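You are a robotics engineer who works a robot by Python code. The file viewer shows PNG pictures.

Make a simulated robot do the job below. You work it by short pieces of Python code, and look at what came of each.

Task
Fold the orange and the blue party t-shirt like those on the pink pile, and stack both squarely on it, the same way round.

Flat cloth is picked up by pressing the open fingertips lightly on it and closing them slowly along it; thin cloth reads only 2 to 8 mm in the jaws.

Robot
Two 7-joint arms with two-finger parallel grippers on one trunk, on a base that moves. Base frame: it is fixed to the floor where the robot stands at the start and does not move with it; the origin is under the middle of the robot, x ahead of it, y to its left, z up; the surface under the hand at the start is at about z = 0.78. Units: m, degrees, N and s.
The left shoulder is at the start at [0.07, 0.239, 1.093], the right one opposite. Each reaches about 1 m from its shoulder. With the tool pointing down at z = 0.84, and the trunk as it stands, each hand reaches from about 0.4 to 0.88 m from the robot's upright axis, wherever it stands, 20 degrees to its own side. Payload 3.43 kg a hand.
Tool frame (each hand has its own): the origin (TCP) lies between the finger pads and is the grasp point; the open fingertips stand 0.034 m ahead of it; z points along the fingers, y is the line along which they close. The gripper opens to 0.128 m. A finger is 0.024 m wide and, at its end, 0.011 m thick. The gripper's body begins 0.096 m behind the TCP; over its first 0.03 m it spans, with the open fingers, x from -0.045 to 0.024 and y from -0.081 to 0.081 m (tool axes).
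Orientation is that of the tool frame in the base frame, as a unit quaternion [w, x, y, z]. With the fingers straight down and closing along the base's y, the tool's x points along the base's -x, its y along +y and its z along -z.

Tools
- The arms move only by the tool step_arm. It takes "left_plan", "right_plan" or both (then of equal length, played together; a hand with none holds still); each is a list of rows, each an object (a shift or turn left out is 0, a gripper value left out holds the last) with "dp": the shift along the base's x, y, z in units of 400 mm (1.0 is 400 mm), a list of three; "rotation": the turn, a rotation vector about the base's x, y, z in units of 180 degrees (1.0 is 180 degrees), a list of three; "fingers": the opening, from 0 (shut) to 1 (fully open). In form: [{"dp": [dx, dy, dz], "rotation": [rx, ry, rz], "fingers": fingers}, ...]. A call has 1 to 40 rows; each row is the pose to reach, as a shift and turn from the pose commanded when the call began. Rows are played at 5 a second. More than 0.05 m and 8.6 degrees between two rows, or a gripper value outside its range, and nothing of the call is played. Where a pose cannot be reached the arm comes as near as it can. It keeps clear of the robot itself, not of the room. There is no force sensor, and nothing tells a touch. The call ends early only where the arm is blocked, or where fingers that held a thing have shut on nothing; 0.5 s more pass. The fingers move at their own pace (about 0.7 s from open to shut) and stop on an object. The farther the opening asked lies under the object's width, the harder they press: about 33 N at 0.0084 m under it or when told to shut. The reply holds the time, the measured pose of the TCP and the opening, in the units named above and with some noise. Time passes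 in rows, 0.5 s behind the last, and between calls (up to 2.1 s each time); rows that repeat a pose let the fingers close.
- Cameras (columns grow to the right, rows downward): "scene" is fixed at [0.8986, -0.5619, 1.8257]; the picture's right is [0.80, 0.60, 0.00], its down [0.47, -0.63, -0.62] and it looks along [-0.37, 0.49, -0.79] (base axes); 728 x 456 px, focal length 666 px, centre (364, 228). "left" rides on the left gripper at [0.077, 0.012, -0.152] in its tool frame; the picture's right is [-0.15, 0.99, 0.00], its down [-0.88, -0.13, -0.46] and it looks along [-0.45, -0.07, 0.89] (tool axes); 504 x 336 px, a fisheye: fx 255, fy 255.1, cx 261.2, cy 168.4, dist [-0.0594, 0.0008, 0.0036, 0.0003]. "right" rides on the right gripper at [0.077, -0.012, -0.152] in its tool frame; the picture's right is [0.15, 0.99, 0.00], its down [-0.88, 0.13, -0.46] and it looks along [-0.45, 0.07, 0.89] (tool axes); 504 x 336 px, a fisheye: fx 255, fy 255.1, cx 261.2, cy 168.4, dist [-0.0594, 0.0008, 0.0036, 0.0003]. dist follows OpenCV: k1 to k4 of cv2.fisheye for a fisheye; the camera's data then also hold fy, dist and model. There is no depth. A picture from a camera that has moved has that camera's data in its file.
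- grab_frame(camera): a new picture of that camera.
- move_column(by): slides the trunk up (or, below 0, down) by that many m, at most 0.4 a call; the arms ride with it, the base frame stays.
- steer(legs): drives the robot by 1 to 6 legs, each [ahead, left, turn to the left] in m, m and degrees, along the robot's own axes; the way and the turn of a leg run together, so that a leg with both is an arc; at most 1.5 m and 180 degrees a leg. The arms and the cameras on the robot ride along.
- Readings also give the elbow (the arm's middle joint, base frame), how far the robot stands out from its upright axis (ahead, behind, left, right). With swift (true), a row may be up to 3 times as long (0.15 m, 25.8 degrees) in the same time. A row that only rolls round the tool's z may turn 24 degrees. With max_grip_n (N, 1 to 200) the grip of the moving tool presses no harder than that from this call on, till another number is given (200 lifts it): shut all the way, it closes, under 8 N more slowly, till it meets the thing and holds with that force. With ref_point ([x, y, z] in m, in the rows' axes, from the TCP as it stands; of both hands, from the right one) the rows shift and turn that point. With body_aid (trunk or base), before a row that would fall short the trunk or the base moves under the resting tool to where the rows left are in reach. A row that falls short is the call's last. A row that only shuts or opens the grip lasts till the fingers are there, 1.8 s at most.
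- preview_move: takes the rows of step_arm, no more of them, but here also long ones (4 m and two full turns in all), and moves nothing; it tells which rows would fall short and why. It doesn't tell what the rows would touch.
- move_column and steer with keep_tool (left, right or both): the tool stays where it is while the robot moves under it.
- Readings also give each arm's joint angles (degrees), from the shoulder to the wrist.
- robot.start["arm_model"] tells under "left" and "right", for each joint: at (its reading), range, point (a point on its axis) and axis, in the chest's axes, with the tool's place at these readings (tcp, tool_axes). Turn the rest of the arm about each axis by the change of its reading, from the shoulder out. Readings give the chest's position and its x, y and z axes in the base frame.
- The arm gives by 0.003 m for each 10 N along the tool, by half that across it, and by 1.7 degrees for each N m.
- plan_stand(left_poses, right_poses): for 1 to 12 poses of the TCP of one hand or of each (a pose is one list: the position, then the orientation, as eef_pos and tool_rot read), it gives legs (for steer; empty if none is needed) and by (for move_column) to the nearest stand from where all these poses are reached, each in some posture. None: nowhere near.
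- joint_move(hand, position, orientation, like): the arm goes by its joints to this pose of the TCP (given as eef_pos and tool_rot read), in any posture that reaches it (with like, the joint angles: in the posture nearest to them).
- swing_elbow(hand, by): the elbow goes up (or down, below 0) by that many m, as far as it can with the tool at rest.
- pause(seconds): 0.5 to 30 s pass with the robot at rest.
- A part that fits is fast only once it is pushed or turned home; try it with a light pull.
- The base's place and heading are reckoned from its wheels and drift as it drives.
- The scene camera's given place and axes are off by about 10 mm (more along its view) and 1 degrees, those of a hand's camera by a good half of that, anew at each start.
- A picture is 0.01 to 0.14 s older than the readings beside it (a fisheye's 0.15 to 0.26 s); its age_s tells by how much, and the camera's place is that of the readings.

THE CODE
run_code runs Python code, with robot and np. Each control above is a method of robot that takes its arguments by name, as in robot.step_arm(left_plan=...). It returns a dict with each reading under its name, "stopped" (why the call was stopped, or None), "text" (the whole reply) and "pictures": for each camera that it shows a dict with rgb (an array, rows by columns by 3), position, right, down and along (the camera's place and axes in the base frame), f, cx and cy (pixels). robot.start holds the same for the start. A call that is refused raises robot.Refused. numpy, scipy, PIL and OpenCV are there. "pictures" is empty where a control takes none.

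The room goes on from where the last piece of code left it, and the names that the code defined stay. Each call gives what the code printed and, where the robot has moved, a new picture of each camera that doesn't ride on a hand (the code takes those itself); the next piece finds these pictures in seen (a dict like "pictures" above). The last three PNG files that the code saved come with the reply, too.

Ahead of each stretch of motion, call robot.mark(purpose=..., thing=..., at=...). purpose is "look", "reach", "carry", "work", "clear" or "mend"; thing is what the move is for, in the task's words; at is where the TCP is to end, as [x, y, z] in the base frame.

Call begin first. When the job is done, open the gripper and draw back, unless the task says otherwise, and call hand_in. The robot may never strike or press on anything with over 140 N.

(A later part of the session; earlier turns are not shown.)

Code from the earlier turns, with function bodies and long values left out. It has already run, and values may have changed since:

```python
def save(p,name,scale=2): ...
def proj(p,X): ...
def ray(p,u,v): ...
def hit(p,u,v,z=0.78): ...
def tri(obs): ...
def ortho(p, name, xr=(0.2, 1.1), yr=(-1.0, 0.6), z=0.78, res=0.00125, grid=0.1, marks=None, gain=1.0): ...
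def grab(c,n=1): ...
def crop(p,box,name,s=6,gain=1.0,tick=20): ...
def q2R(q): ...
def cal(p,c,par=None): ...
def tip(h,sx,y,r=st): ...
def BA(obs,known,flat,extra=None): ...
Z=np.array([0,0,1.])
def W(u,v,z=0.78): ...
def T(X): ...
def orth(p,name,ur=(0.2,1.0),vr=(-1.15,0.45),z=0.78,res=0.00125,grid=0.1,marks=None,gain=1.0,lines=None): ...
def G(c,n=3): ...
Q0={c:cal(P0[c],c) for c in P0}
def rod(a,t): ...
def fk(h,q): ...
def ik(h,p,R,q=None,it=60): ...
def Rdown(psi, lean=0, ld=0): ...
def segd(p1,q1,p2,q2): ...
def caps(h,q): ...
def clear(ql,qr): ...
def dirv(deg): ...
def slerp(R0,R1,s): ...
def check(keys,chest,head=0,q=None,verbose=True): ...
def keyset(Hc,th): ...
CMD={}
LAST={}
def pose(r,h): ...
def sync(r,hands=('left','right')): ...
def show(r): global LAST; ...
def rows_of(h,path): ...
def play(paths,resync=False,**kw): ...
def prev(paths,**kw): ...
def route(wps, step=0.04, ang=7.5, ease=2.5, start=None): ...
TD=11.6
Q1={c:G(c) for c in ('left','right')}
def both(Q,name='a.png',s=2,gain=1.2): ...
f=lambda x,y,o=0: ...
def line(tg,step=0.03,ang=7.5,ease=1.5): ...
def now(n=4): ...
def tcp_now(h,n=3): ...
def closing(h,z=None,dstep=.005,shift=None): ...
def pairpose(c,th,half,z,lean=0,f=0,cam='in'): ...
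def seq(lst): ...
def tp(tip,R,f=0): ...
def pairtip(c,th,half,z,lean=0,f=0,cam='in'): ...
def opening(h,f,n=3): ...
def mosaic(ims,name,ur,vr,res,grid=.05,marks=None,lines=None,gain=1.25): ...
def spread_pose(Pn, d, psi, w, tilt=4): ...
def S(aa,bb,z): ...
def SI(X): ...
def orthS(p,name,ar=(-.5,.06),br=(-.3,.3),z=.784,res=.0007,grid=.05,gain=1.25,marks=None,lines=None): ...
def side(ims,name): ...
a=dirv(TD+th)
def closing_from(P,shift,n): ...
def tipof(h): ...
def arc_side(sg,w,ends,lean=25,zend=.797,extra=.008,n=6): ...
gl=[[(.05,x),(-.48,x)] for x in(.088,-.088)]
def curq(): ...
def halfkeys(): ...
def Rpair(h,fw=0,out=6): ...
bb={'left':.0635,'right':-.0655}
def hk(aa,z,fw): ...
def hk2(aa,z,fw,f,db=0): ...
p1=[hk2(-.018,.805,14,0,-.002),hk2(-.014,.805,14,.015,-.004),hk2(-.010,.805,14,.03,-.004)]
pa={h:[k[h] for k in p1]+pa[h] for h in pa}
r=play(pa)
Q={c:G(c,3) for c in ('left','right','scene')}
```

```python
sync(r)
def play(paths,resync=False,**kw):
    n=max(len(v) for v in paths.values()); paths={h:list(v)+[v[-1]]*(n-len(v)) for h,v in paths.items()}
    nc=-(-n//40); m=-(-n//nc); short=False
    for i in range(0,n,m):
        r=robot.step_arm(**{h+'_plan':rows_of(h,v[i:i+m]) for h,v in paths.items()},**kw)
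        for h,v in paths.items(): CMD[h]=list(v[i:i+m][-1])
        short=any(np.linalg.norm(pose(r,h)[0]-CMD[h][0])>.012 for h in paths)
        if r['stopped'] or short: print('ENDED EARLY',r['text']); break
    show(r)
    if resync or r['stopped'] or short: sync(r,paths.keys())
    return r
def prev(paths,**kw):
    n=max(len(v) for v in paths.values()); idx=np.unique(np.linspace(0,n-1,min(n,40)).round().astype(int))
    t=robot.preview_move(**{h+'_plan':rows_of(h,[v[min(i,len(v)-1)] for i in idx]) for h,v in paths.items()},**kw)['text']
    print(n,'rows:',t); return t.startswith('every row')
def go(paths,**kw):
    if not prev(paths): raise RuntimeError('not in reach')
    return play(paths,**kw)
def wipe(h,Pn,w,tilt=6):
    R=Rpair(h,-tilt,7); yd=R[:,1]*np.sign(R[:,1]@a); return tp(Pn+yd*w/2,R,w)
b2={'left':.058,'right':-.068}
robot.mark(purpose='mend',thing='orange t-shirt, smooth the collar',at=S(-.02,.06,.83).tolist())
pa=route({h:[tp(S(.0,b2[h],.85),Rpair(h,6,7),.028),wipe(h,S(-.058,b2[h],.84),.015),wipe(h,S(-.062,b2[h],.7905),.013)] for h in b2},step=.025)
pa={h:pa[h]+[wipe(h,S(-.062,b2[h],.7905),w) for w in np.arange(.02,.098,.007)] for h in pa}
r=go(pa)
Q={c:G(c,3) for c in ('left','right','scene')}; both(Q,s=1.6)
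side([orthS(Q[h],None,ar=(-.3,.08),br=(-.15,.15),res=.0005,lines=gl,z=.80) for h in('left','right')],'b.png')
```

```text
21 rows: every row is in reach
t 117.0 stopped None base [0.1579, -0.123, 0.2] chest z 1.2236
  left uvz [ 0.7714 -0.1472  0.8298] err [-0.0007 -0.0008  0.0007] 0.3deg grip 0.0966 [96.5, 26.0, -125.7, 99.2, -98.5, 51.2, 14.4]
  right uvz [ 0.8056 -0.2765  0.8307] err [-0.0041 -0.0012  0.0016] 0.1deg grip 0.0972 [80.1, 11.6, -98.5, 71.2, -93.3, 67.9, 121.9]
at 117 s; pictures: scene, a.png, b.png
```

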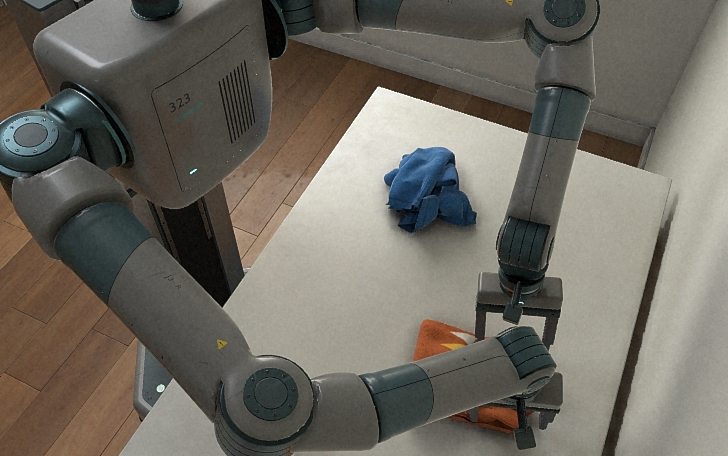

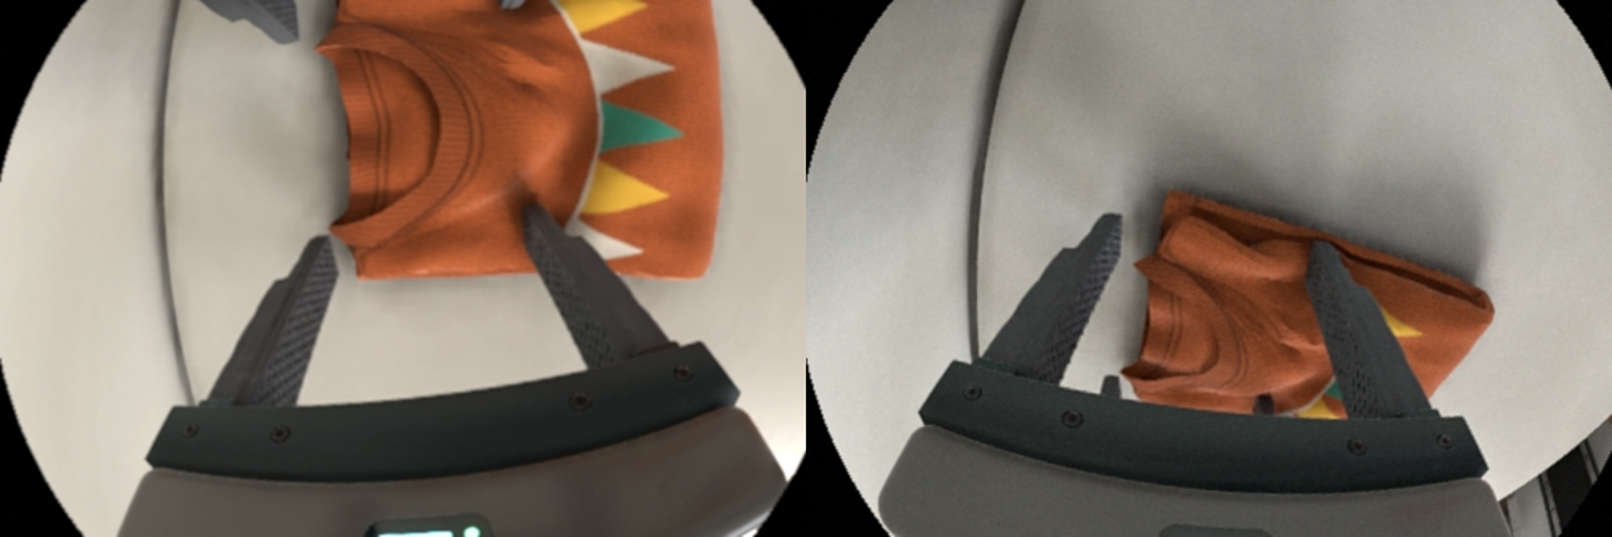

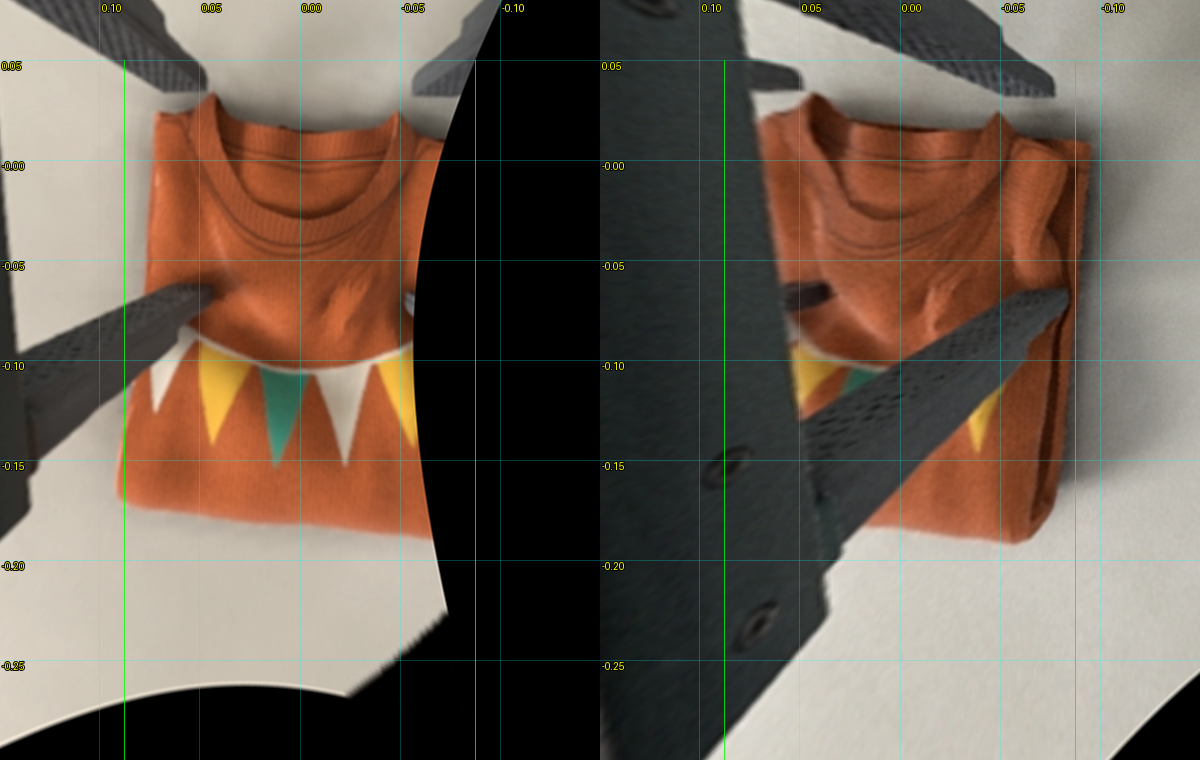

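```python
ups={h:(CMD[h][0]+Z*.04,CMD[h][1],.09) for h in CMD}
Hc=S(-.081,-.002,0); th=11.3; a=dirv(TD+th); b=dirv(TD+th+90); ps=TD+th   # frame of the folded packet, origin at its middle
bb={'left':.0625,'right':-.0625}
robot.mark(purpose='reach',thing='folded orange t-shirt',at=S(-.085,.066,.875).tolist())
pa=route({h:[ups[h],tp(S(-.085,bb[h],.845),Rpair(h,-10,7),.045)] for h in bb},step=.03)
r=go(pa)
Q={c:G(c,3) for c in ('left','right','scene')}; both(Q,s=1.6)
box=[[(.097,.083),(.097,-.083),(-.097,-.083),(-.097,.083),(.097,.083)]]
side([orthS(Q[h],None,ar=(-.16,.16),br=(-.13,.13),res=.0005,lines=box,z=.795) for h in('left','right','scene')],'b.png')
for uv in[(30,245),(2,185),(38,258)]: print(ray(Q0['right'],*uv))
for uv in[(2,210),(20,272),(40,255)]: print(ray(Q0['left'],*uv))
print(tri([(Q0['right'],33,261),(Q0['left'],35,272)]))
crop(Q1['right'],(0,60,150,320),'c.png',3,1.3,0)
```

```text
10 rows: every row is in reach
t 119.8 stopped None base [0.1579, -0.123, 0.2] chest z 1.2236
  left uvz [ 0.6269 -0.1791  0.8787] err [ 0.0002 -0.0008  0.0005] 0.6deg grip 0.0447 [101.7, 21.3, -124.6, 125.5, -113.5, 60.6, 43.3]
  right uvz [ 0.6491 -0.31    0.8796] err [-0.0037 -0.0009  0.0014] 0.2deg grip 0.0462 [85.4, 28.7, -102.3, 114.0, -106.5, 67.9, 155.2]
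[ 0.5952 -0.7229 -0.3509]
[ 0.393  -0.8328 -0.3899]
[ 0.6376 -0.6913 -0.34  ]
[ 0.1899 -0.9196 -0.344 ]
[ 0.385  -0.8885 -0.2495]
[ 0.3936 -0.8459 -0.36  ]
(array([ 1.2708, -1.2991,  0.7493]), [array([-0. ,  0.1]), array([ 0. , -0.1])])
at 120 s; pictures: scene, a.png, b.png, c.png
```

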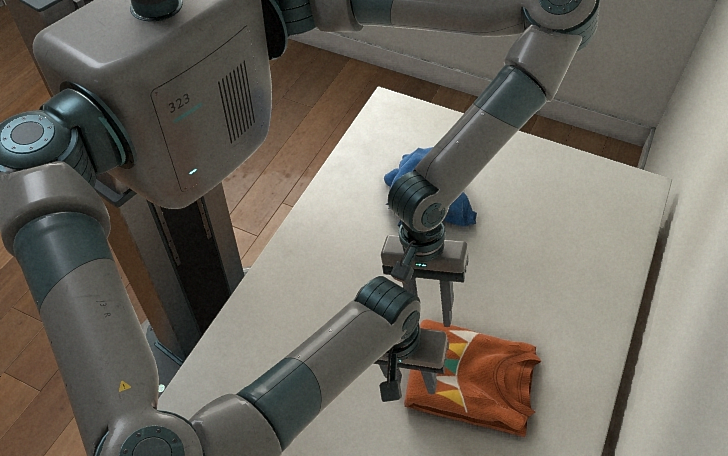

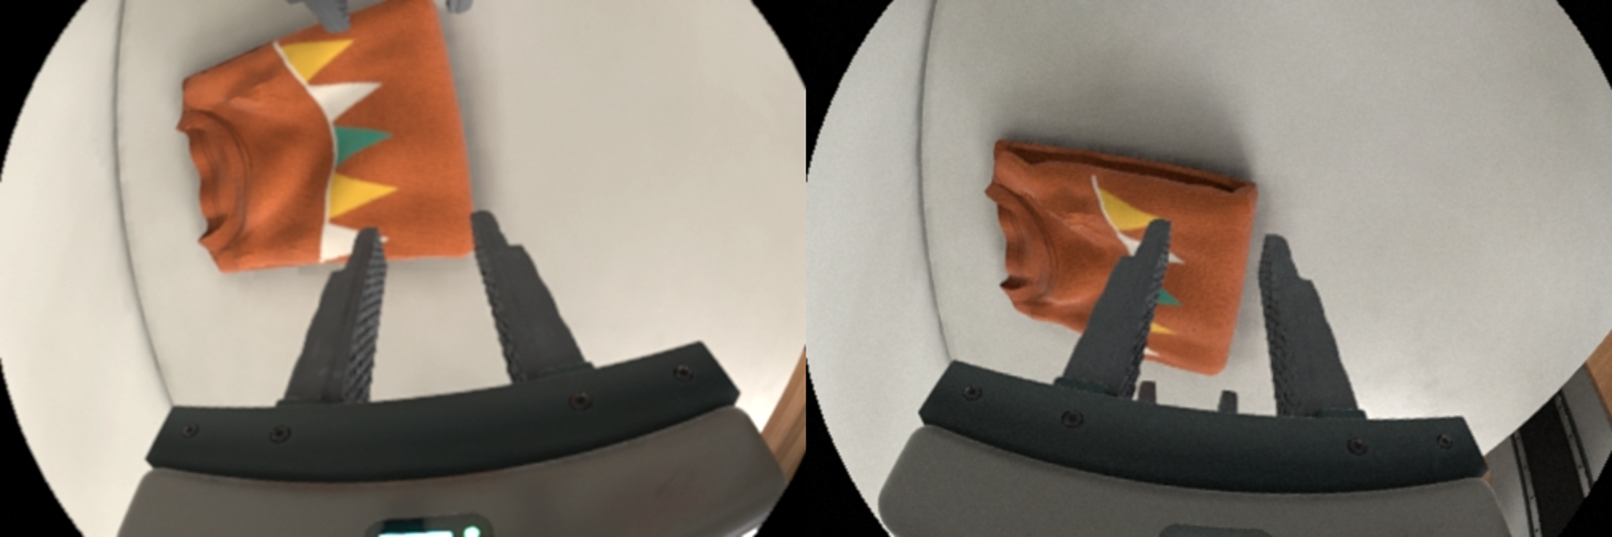

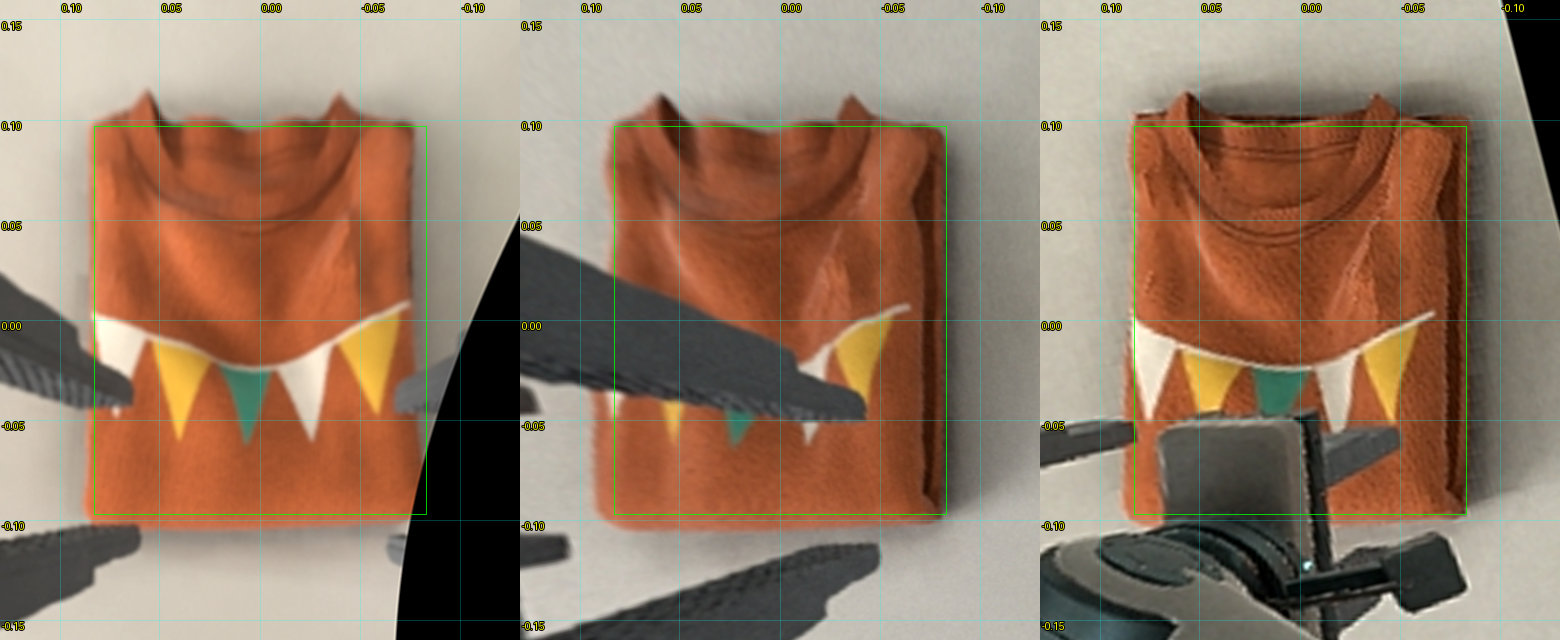

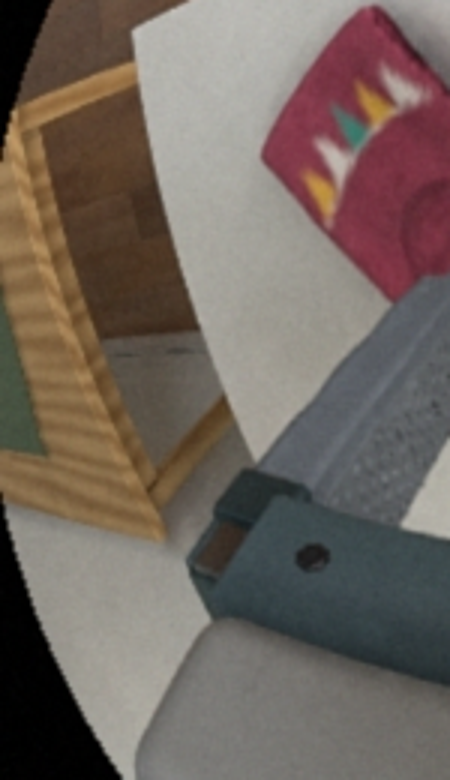

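```python
def endgrip(h,Pin,w,tilt):
    R=Rpair(h,-tilt,7); yd=R[:,1]*np.sign(R[:,1]@a); return tp(Pin-yd*w/2,R,w)
bb={'left':.0645,'right':-.0605}
robot.mark(purpose='reach',thing='folded orange t-shirt, pinch',at=S(-.078,.068,.82).tolist())
pa=route({h:[endgrip(h,S(-.065,bb[h],.7905),.042,12)] for h in bb},step=.02,ease=1.5)
for h in pa:
    for w,t,z in((.042,12,.7905),(.037,13,.7903),(.032,14,.790),(.027,15,.7895),(.022,16,.789),(.017,17,.7885),(.012,17,.7885),(.006,17,.7885),(0,17,.7885),(0,17,.7885)):
        p,R,_=endgrip(h,S(-.065,bb[h],z),max(w,.012),t); pa[h].append((p,R,w))
r=go(pa)
Q={c:G(c,3) for c in ('left','right','scene')}; both(Q,s=1.6)
crop(Q['right'],(130,60,360,260),'b.png',4,1.5,0)
```

```text
15 rows: every row is in reach
t 123.6 stopped None base [0.1579, -0.123, 0.2] chest z 1.2232
  left uvz [ 0.6358 -0.1756  0.8214] err [-0.0006 -0.0013  0.0024] 0.6deg grip 0.0081 [93.4, 19.5, -126.7, 123.8, -128.4, 66.9, 49.5]
  right uvz [ 0.6583 -0.3057  0.8217] err [-0.0042 -0.0007  0.0027] 0.3deg grip 0.0093 [78.6, 29.0, -104.5, 113.3, -121.4, 62.5, 158.6]
at 124 s; pictures: scene, a.png, b.png
```

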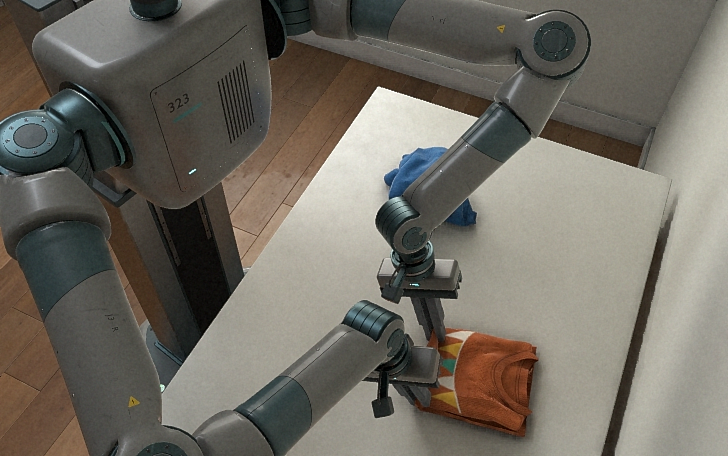

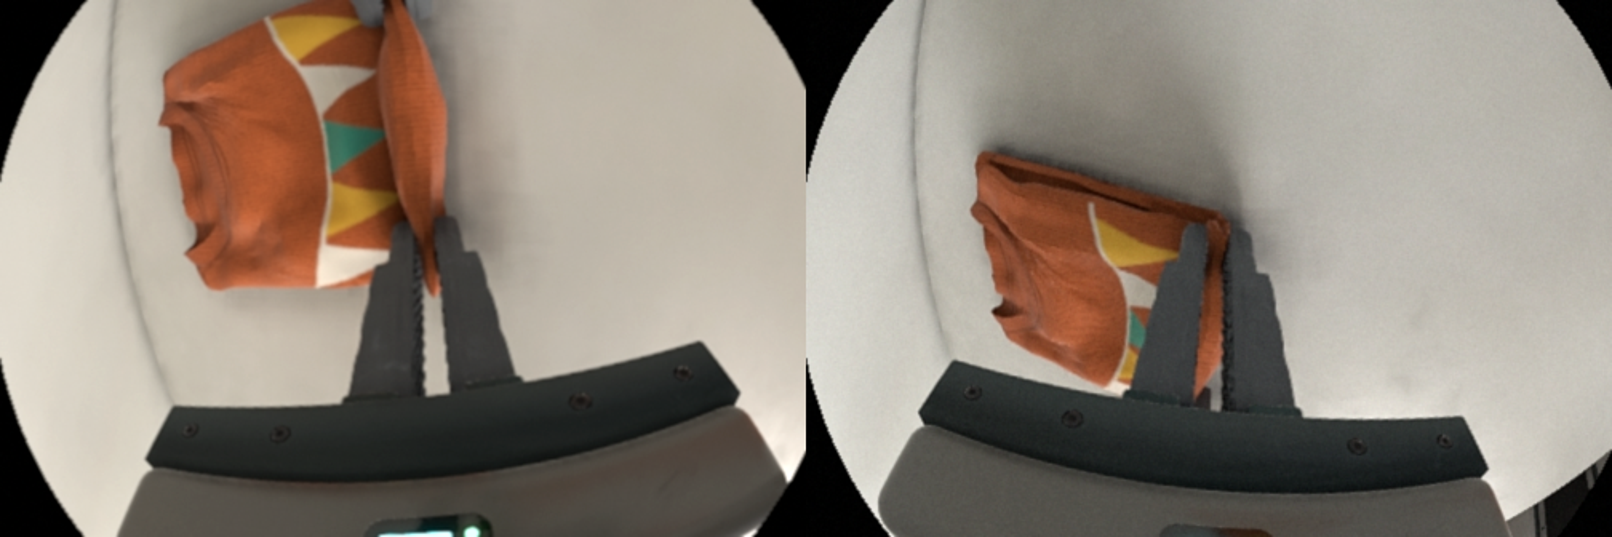

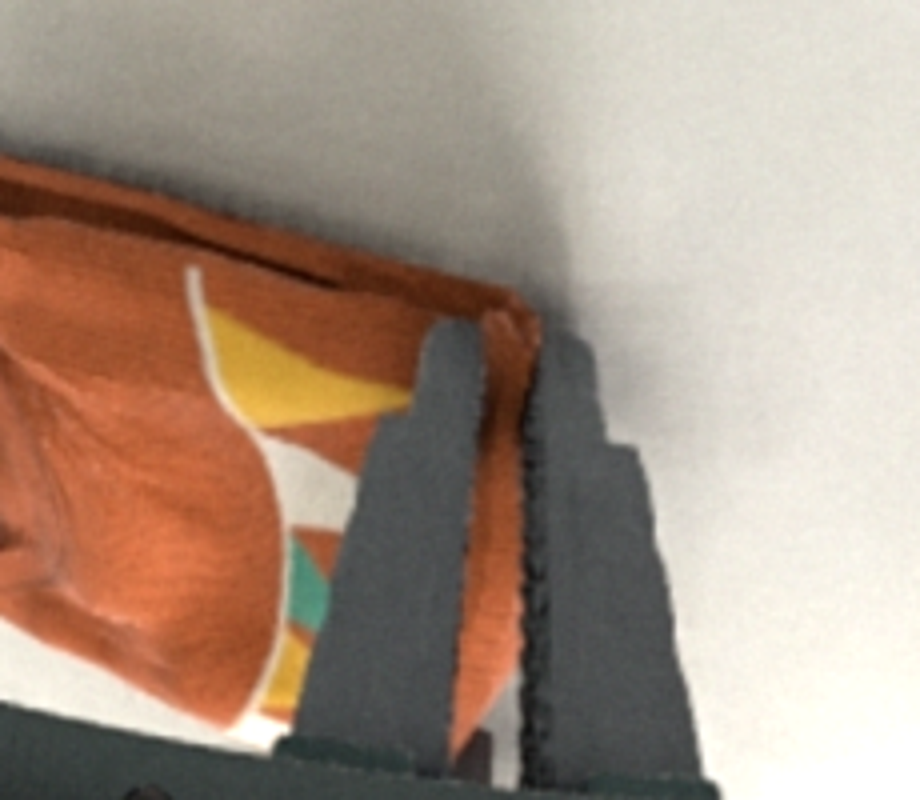

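```python
def Rp(h,head,fw,out=7):
    R=Rdown(head-90,out,head+(90 if h=='left' else -90))
    return rod(np.cross(Z,dirv(head)),np.radians(fw))@R
def pk(c,head,z,fw,f=0,half=.0625):
    c=np.array([c[0],c[1],z]); bv=dirv(head+90)
    return {'left':tp(c+half*bv,Rp('left',head,fw),f),'right':tp(c-half*bv,Rp('right',head,fw),f)}
cc=(tipof('left')+tipof('right'))/2; print(cc,np.linalg.norm(tipof('left')-tipof('right'))/2)
PH=TD+37.7; ap=dirv(PH); PC=W(.46,-.816,0); dy=-0.58
K=[(n,*[(v[0],v[1]) for v in pk(PC+s*ap,PH,z,fw).values()]) for n,s,z,fw in(('hover',.05,1.02,-25),('touch',.04,.97,-25),('mid',-.03,.92,-25),('end',-.068,.83,-22))]
check(K,np.array(LAST['chest position'])+[0,dy,0],0.2,curq())
cH=PC+.04*ap-np.array([0,dy,0]); print(cH)
robot.mark(purpose='carry',thing='folded orange t-shirt',at=(PC+.03*ap+Z*1.05).tolist())
pa=route(seq([pk(cc+.005*a,ps,.85,-18),pk(cc+.0*a,ps+4,.95,-22),pk(cH,PH,1.02,-25)]),step=.025,ang=5)
r=go(pa)
Q={c:G(c,3) for c in ('left','right','scene')}; both(Q,s=1.6)
```

```text
[ 0.6935 -0.1004  0.7867] 0.06250000000000001
hover      [0. 0.] [0.02  0.146] [ 115   12 -106  135  -92   89   78] [ 99  34 -94 121 -94  63 129]
touch      [0. 0.] [0.02  0.139] [ 110    9 -110  136  -98   88   83] [  94   35  -97  123 -101   60  131]
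mid        [0. 0.] [0.021 0.093] [ 104   -4 -112  134 -101   89   95] [  89   43 -101  132 -110   59  134]
end        [0. 0.] [0.021 0.077] [  93   -9 -120  129 -111   87   99] [  81   45 -107  132 -121   56  134]
[ 0.6408 -0.0965  0.    ]
14 rows: every row is in reach
t 127.8 stopped None base [0.1579, -0.123, 0.2] chest z 1.2237
  left uvz [ 0.5558 -0.1794  1.0511] err [-0.0005 -0.      0.0005] 0.2deg grip 0.0075 [118.8, 9.6, -108.4, 136.4, -89.9, 84.8, 80.6]
  right uvz [ 0.6336 -0.2853  1.0516] err [-0.0042 -0.0005  0.001 ] 0.3deg grip 0.009 [97.8, 34.9, -92.4, 124.3, -95.0, 64.4, 131.3]
at 129 s; pictures: scene, a.png
```

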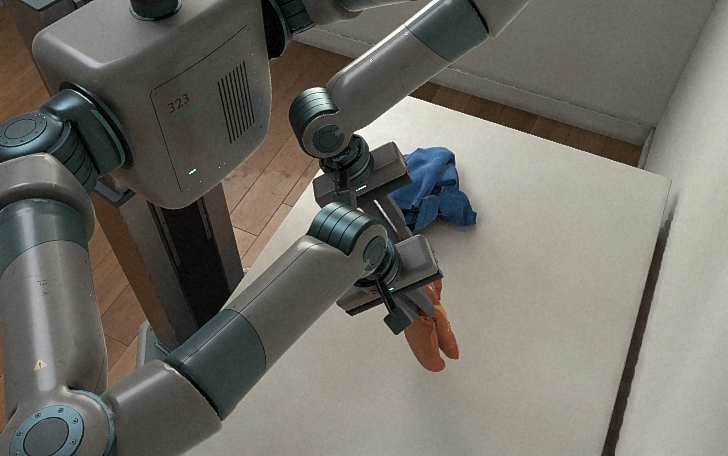

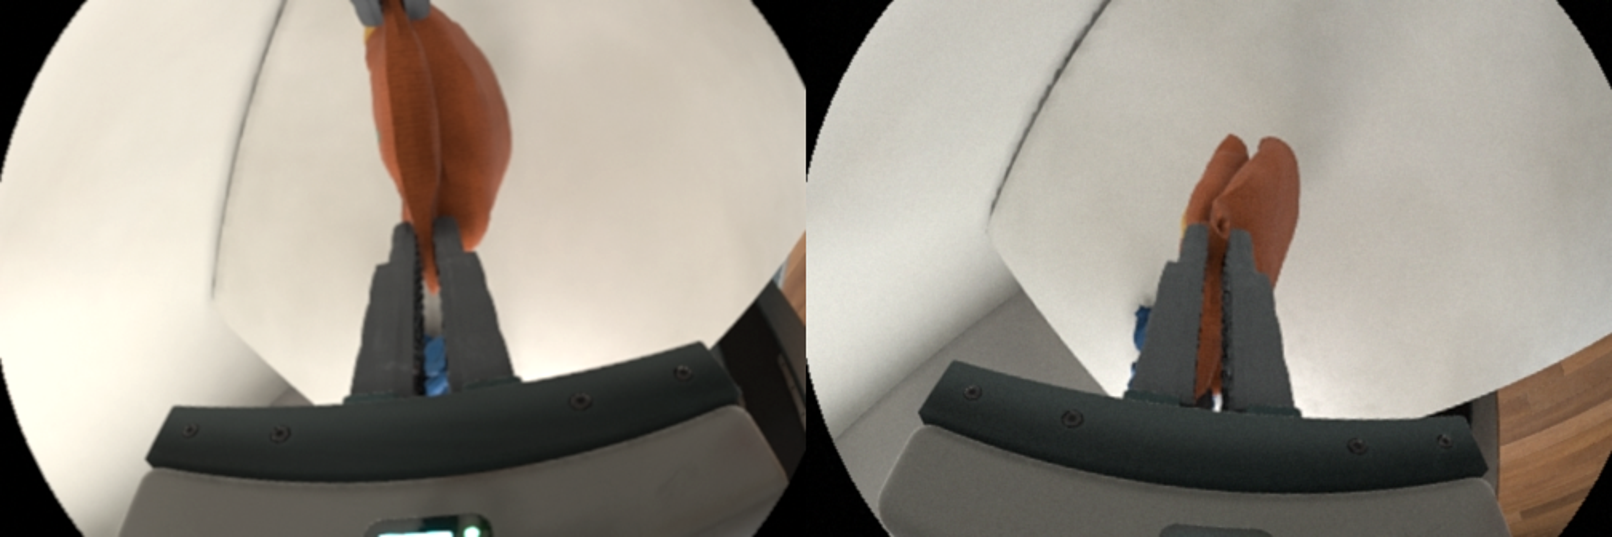

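```python
for uvr,uvs in(((266,84),(453,359)),((289.7,86),(436,372))):
    X,e=tri([(Q['right'],*uvr),(Q['scene'],*uvs)]); d=X-tipof('right'); print(d@ap,d@dirv(PH+90),X[2],e)
r=robot.steer(legs=[[0,dy,0]]); sync(r); show(r)
Q={c:G(c,4) for c in ('left','right')}; both(Q,s=1.6)
Hc=PC.copy(); ps=PH; a=dirv(ps); b=dirv(ps+90)
box=[[(.095,.085),(.095,-.085),(-.095,-.085),(-.095,.085),(.095,.085)]]
side([orthS(Q[h],None,ar=(-.18,.18),br=(-.16,.16),res=.0005,lines=box,z=.81) for h in('left','right')],'b.png')
```

```text
0.05263944486517988 -0.018040861027906724 0.8867835850927254 [array([ 1.6, -1. ]), array([ 0.7, -1.4])]
0.0333136145907074 -0.011673681040612265 0.8382847954387126 [array([ 3.2, -1. ]), array([ 2. , -2.2])]
t 132.1 stopped None base [0.1514, -0.697, 0.4] chest z 1.2237
  left uvz [ 0.4385 -0.7346  1.0511] err [0. 0. 0.] 0.0deg grip 0.0075 [118.8, 9.7, -108.4, 136.4, -90.0, 84.8, 80.6]
  right uvz [ 0.5169 -0.8403  1.0516] err [0. 0. 0.] 0.0deg grip 0.009 [97.8, 34.8, -92.4, 124.3, -95.0, 64.5, 131.3]
at 133 s; pictures: scene, a.png, b.png
```

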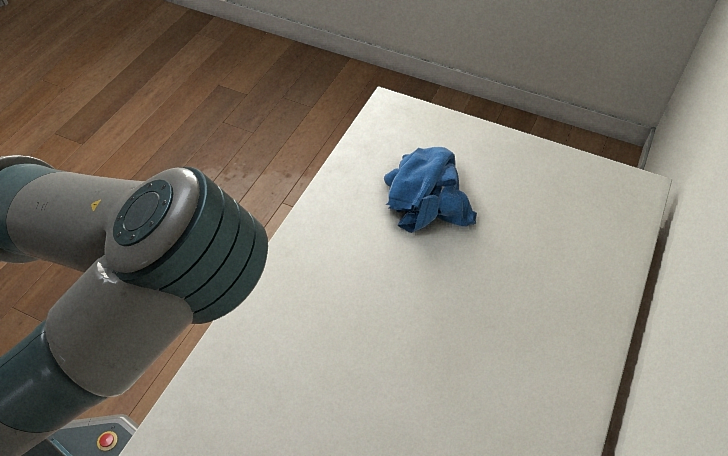

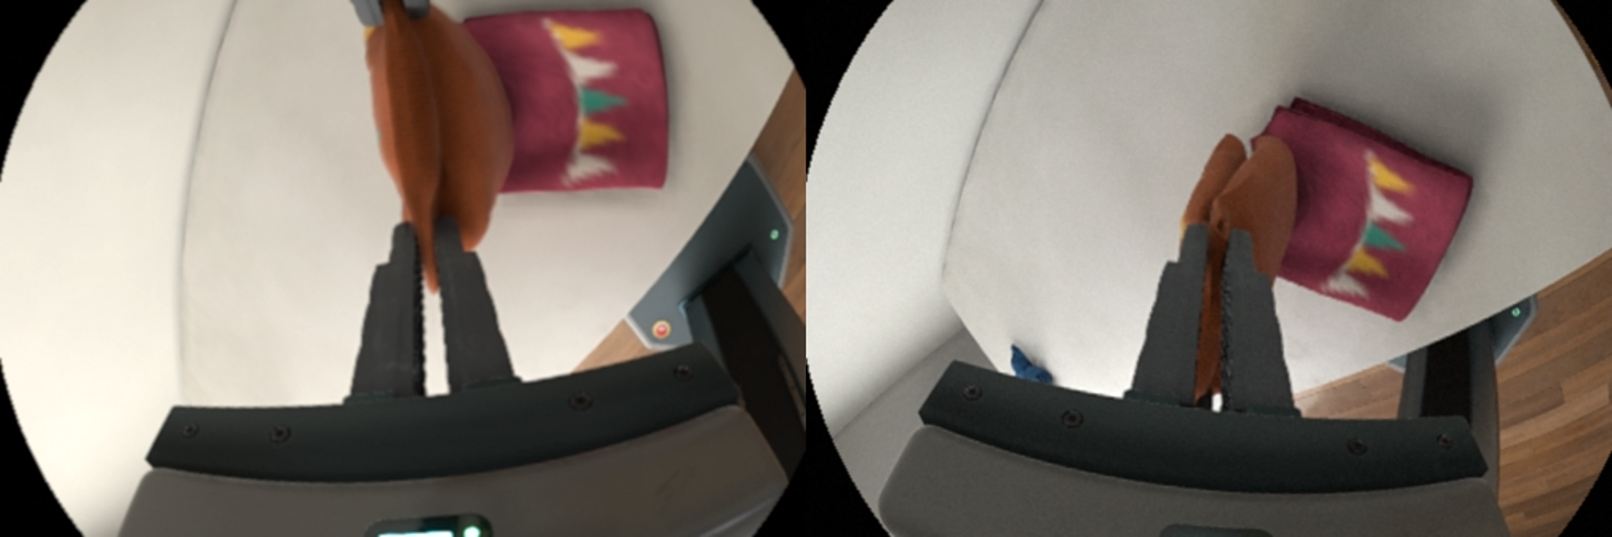

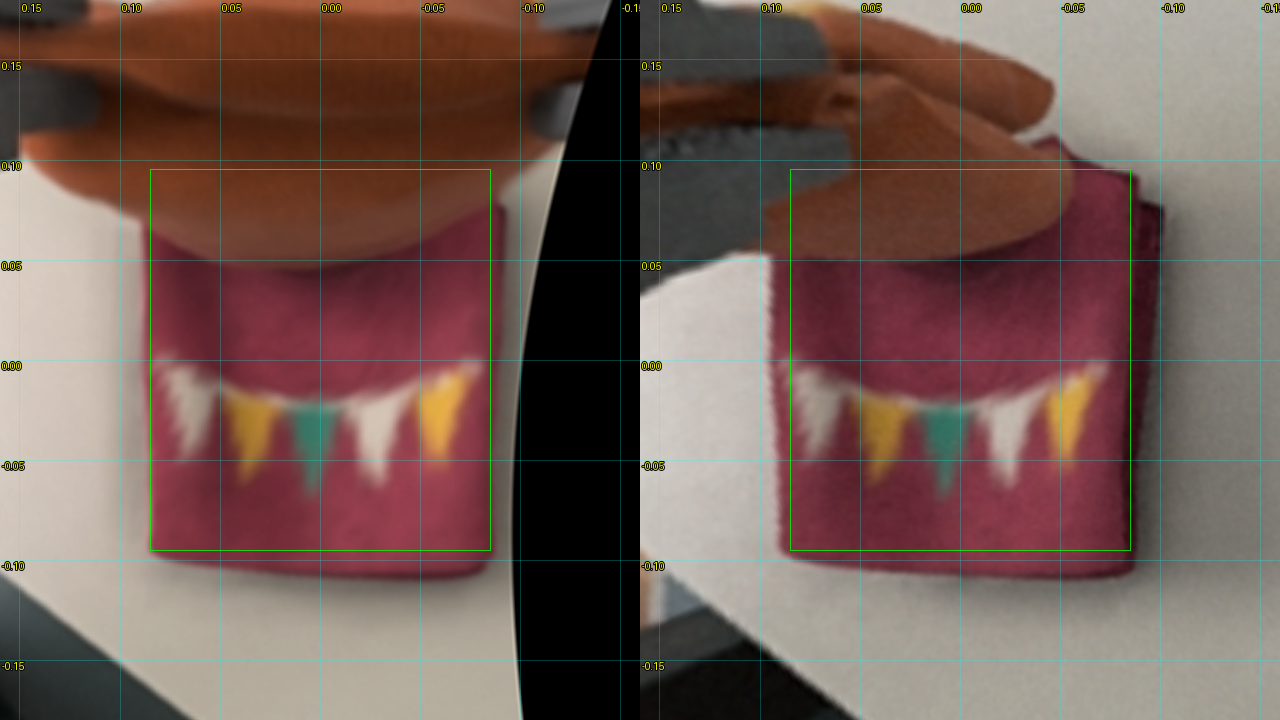

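```python
half=np.linalg.norm(tipof('left')-tipof('right'))/2; print(half,SI(tipof('left')),SI(tipof('right')))
def pp(aa,z,fw,f=0,db=.001): return pk(S(aa,db,0),PH,z,fw,f,half)
robot.mark(purpose='carry',thing='folded orange t-shirt onto the pink pile',at=S(-.085,.067,.86).tolist())
pa=route(seq([pp(.058,.992,-25),pp(.022,.958,-27),pp(-.022,.912,-29)]),step=.016,ang=5)
r=go(pa)
Q={c:G(c,3) for c in ('left','right')}; both(Q,s=1.6)
side([orthS(Q[h],None,ar=(-.18,.18),br=(-.16,.16),res=.0005,lines=box,z=.825) for h in('left','right')],'b.png')
```

```text
0.06166714968275106 [0.047  0.0735 1.0205] [ 0.0444 -0.0498  1.021 ]
12 rows: every row is in reach
t 136.2 stopped None base [0.1514, -0.6973, 0.4] chest z 1.2241
  left uvz [ 0.3886 -0.7886  0.9421] err [-0.0002 -0.002   0.0006] 0.3deg grip 0.0075 [106.4, -8.3, -115.9, 131.9, -100.3, 87.8, 96.6]
  right uvz [ 0.4688 -0.8925  0.9416] err [-0.0005 -0.0018  0.0001] 0.3deg grip 0.009 [84.7, 45.5, -98.1, 133.8, -115.9, 57.9, 133.4]
at 137 s; pictures: scene, a.png, b.png
```

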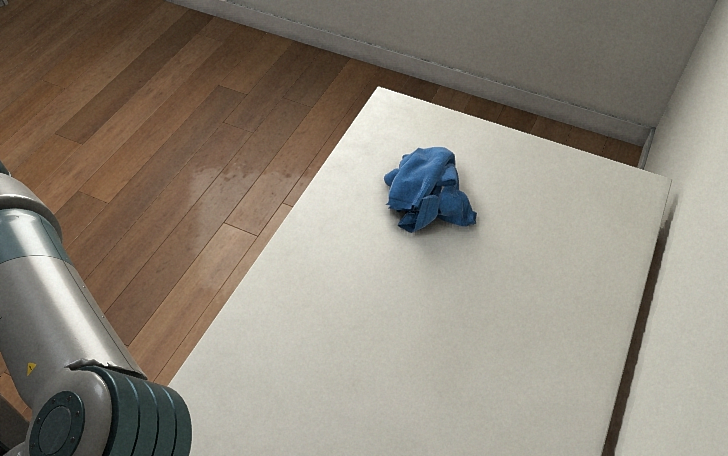

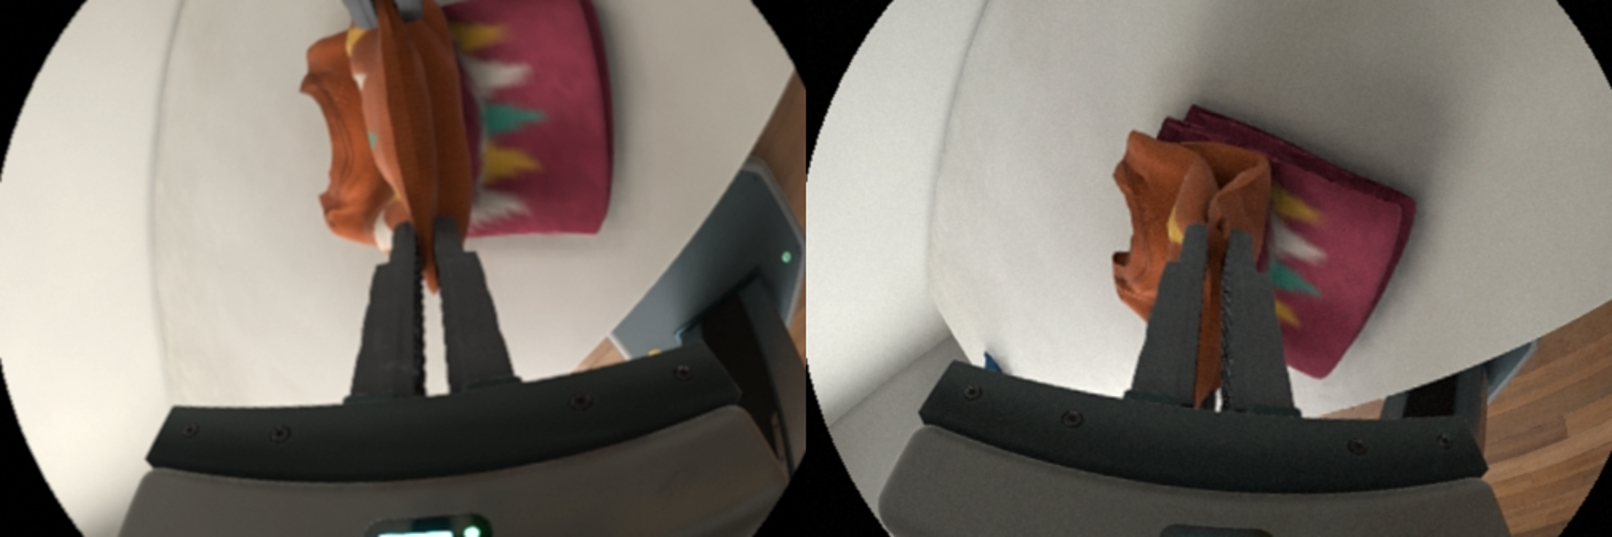

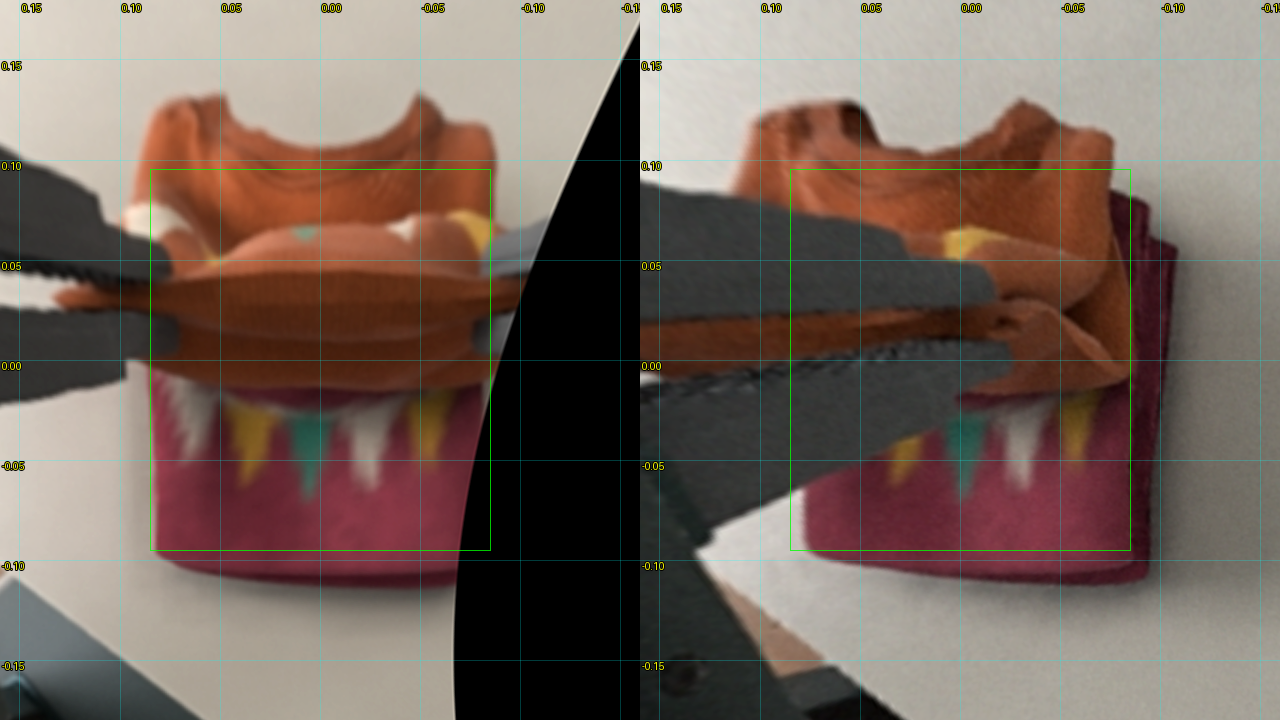

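```python
pa=route(seq([pp(-.055,.868,-31),pp(-.072,.829,-33)]),step=.016,ang=5)
r=go(pa)
Q={c:G(c,3) for c in ('left','right')}; both(Q,s=1.6)
side([orthS(Q[h],None,ar=(-.18,.18),br=(-.16,.16),res=.0005,lines=box,z=.83) for h in('left','right')],'b.png')
```

```text
9 rows: every row is in reach
t 139.3 stopped None base [0.1515, -0.6973, 0.4] chest z 1.222
  left uvz [ 0.3468 -0.8203  0.8593] err [-0.0008 -0.0019  0.002 ] 0.4deg grip 0.0078 [91.3, -18.2, -120.8, 123.3, -106.6, 97.6, 102.0]
  right uvz [ 0.4281 -0.9238  0.8596] err [-0.     -0.0013  0.0023] 0.6deg grip 0.009 [72.0, 53.8, -102.1, 136.3, -134.9, 49.8, 132.8]
at 141 s; pictures: scene, a.png, b.png
```

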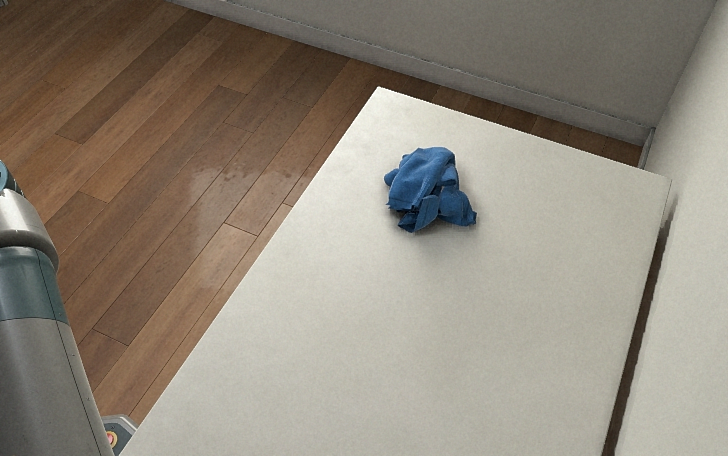

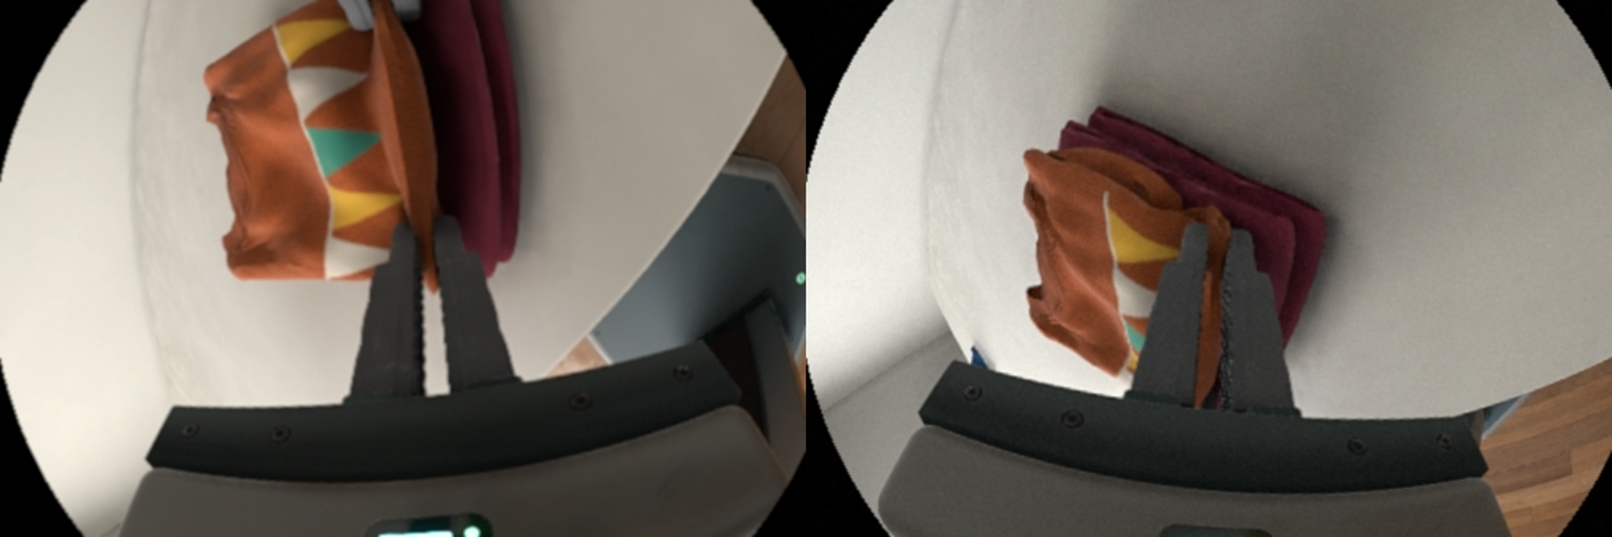

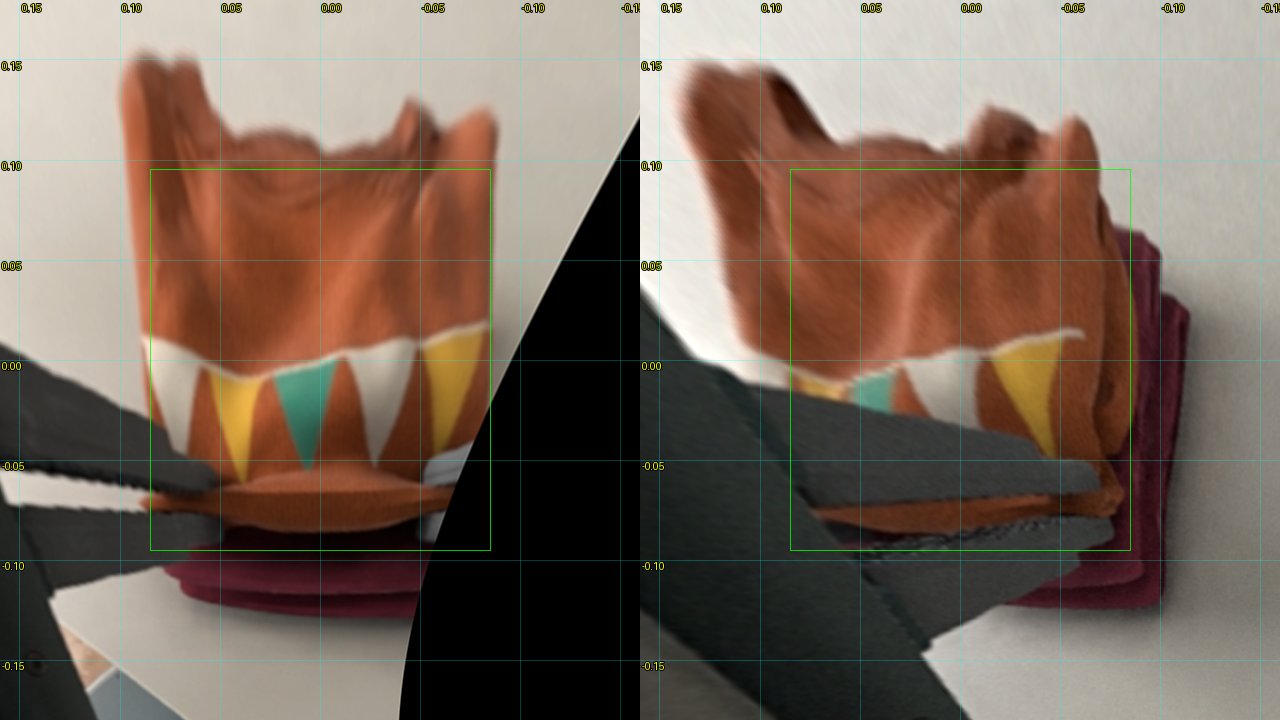

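```python
robot.mark(purpose='clear',thing='folded orange t-shirt',at=S(-.12,.07,.95).tolist())
s33,c33=np.sin(np.radians(33)),np.cos(np.radians(33))
def relw(w,back=0,up=0): return pp(-.072+(w-.009)/2*c33*.3-back,.8335+(w-.009)/2*s33+up,-33,w)
p1=[relw(.014),relw(.026),relw(.036)]
pa=route(seq([relw(.036,.03,0),relw(.036,.055,.012),pp(-.11,.93,-12,.036)]),step=.02,ang=6,start=p1[-1])
pa={h:[k[h] for k in p1]+pa[h] for h in pa}
r=go(pa)
Q={c:G(c,4) for c in ('left','right')}; both(Q,s=1.6)
side([orthS(Q[h],None,ar=(-.18,.18),br=(-.16,.16),res=.0005,lines=box,z=.835) for h in('left','right')],'b.png')
crop(Q['right'],(70,50,290,250),'c.png',5,1.5,0)
```

```text
13 rows: every row is in reach
t 145.3 stopped None base [0.1514, -0.6973, 0.4] chest z 1.2237
  left uvz [ 0.3263 -0.8363  0.9631] err [-0.0003 -0.0016  0.0001] 0.4deg grip 0.0357 [95.9, -4.6, -99.8, 132.4, -98.6, 91.4, 95.3]
  right uvz [ 0.4064 -0.9404  0.9626] err [-0.0006 -0.0016 -0.0004] 0.1deg grip 0.036 [93.7, 47.5, -100.6, 136.9, -96.8, 69.1, 130.3]
at 145 s; pictures: scene, a.png, b.png, c.png
```

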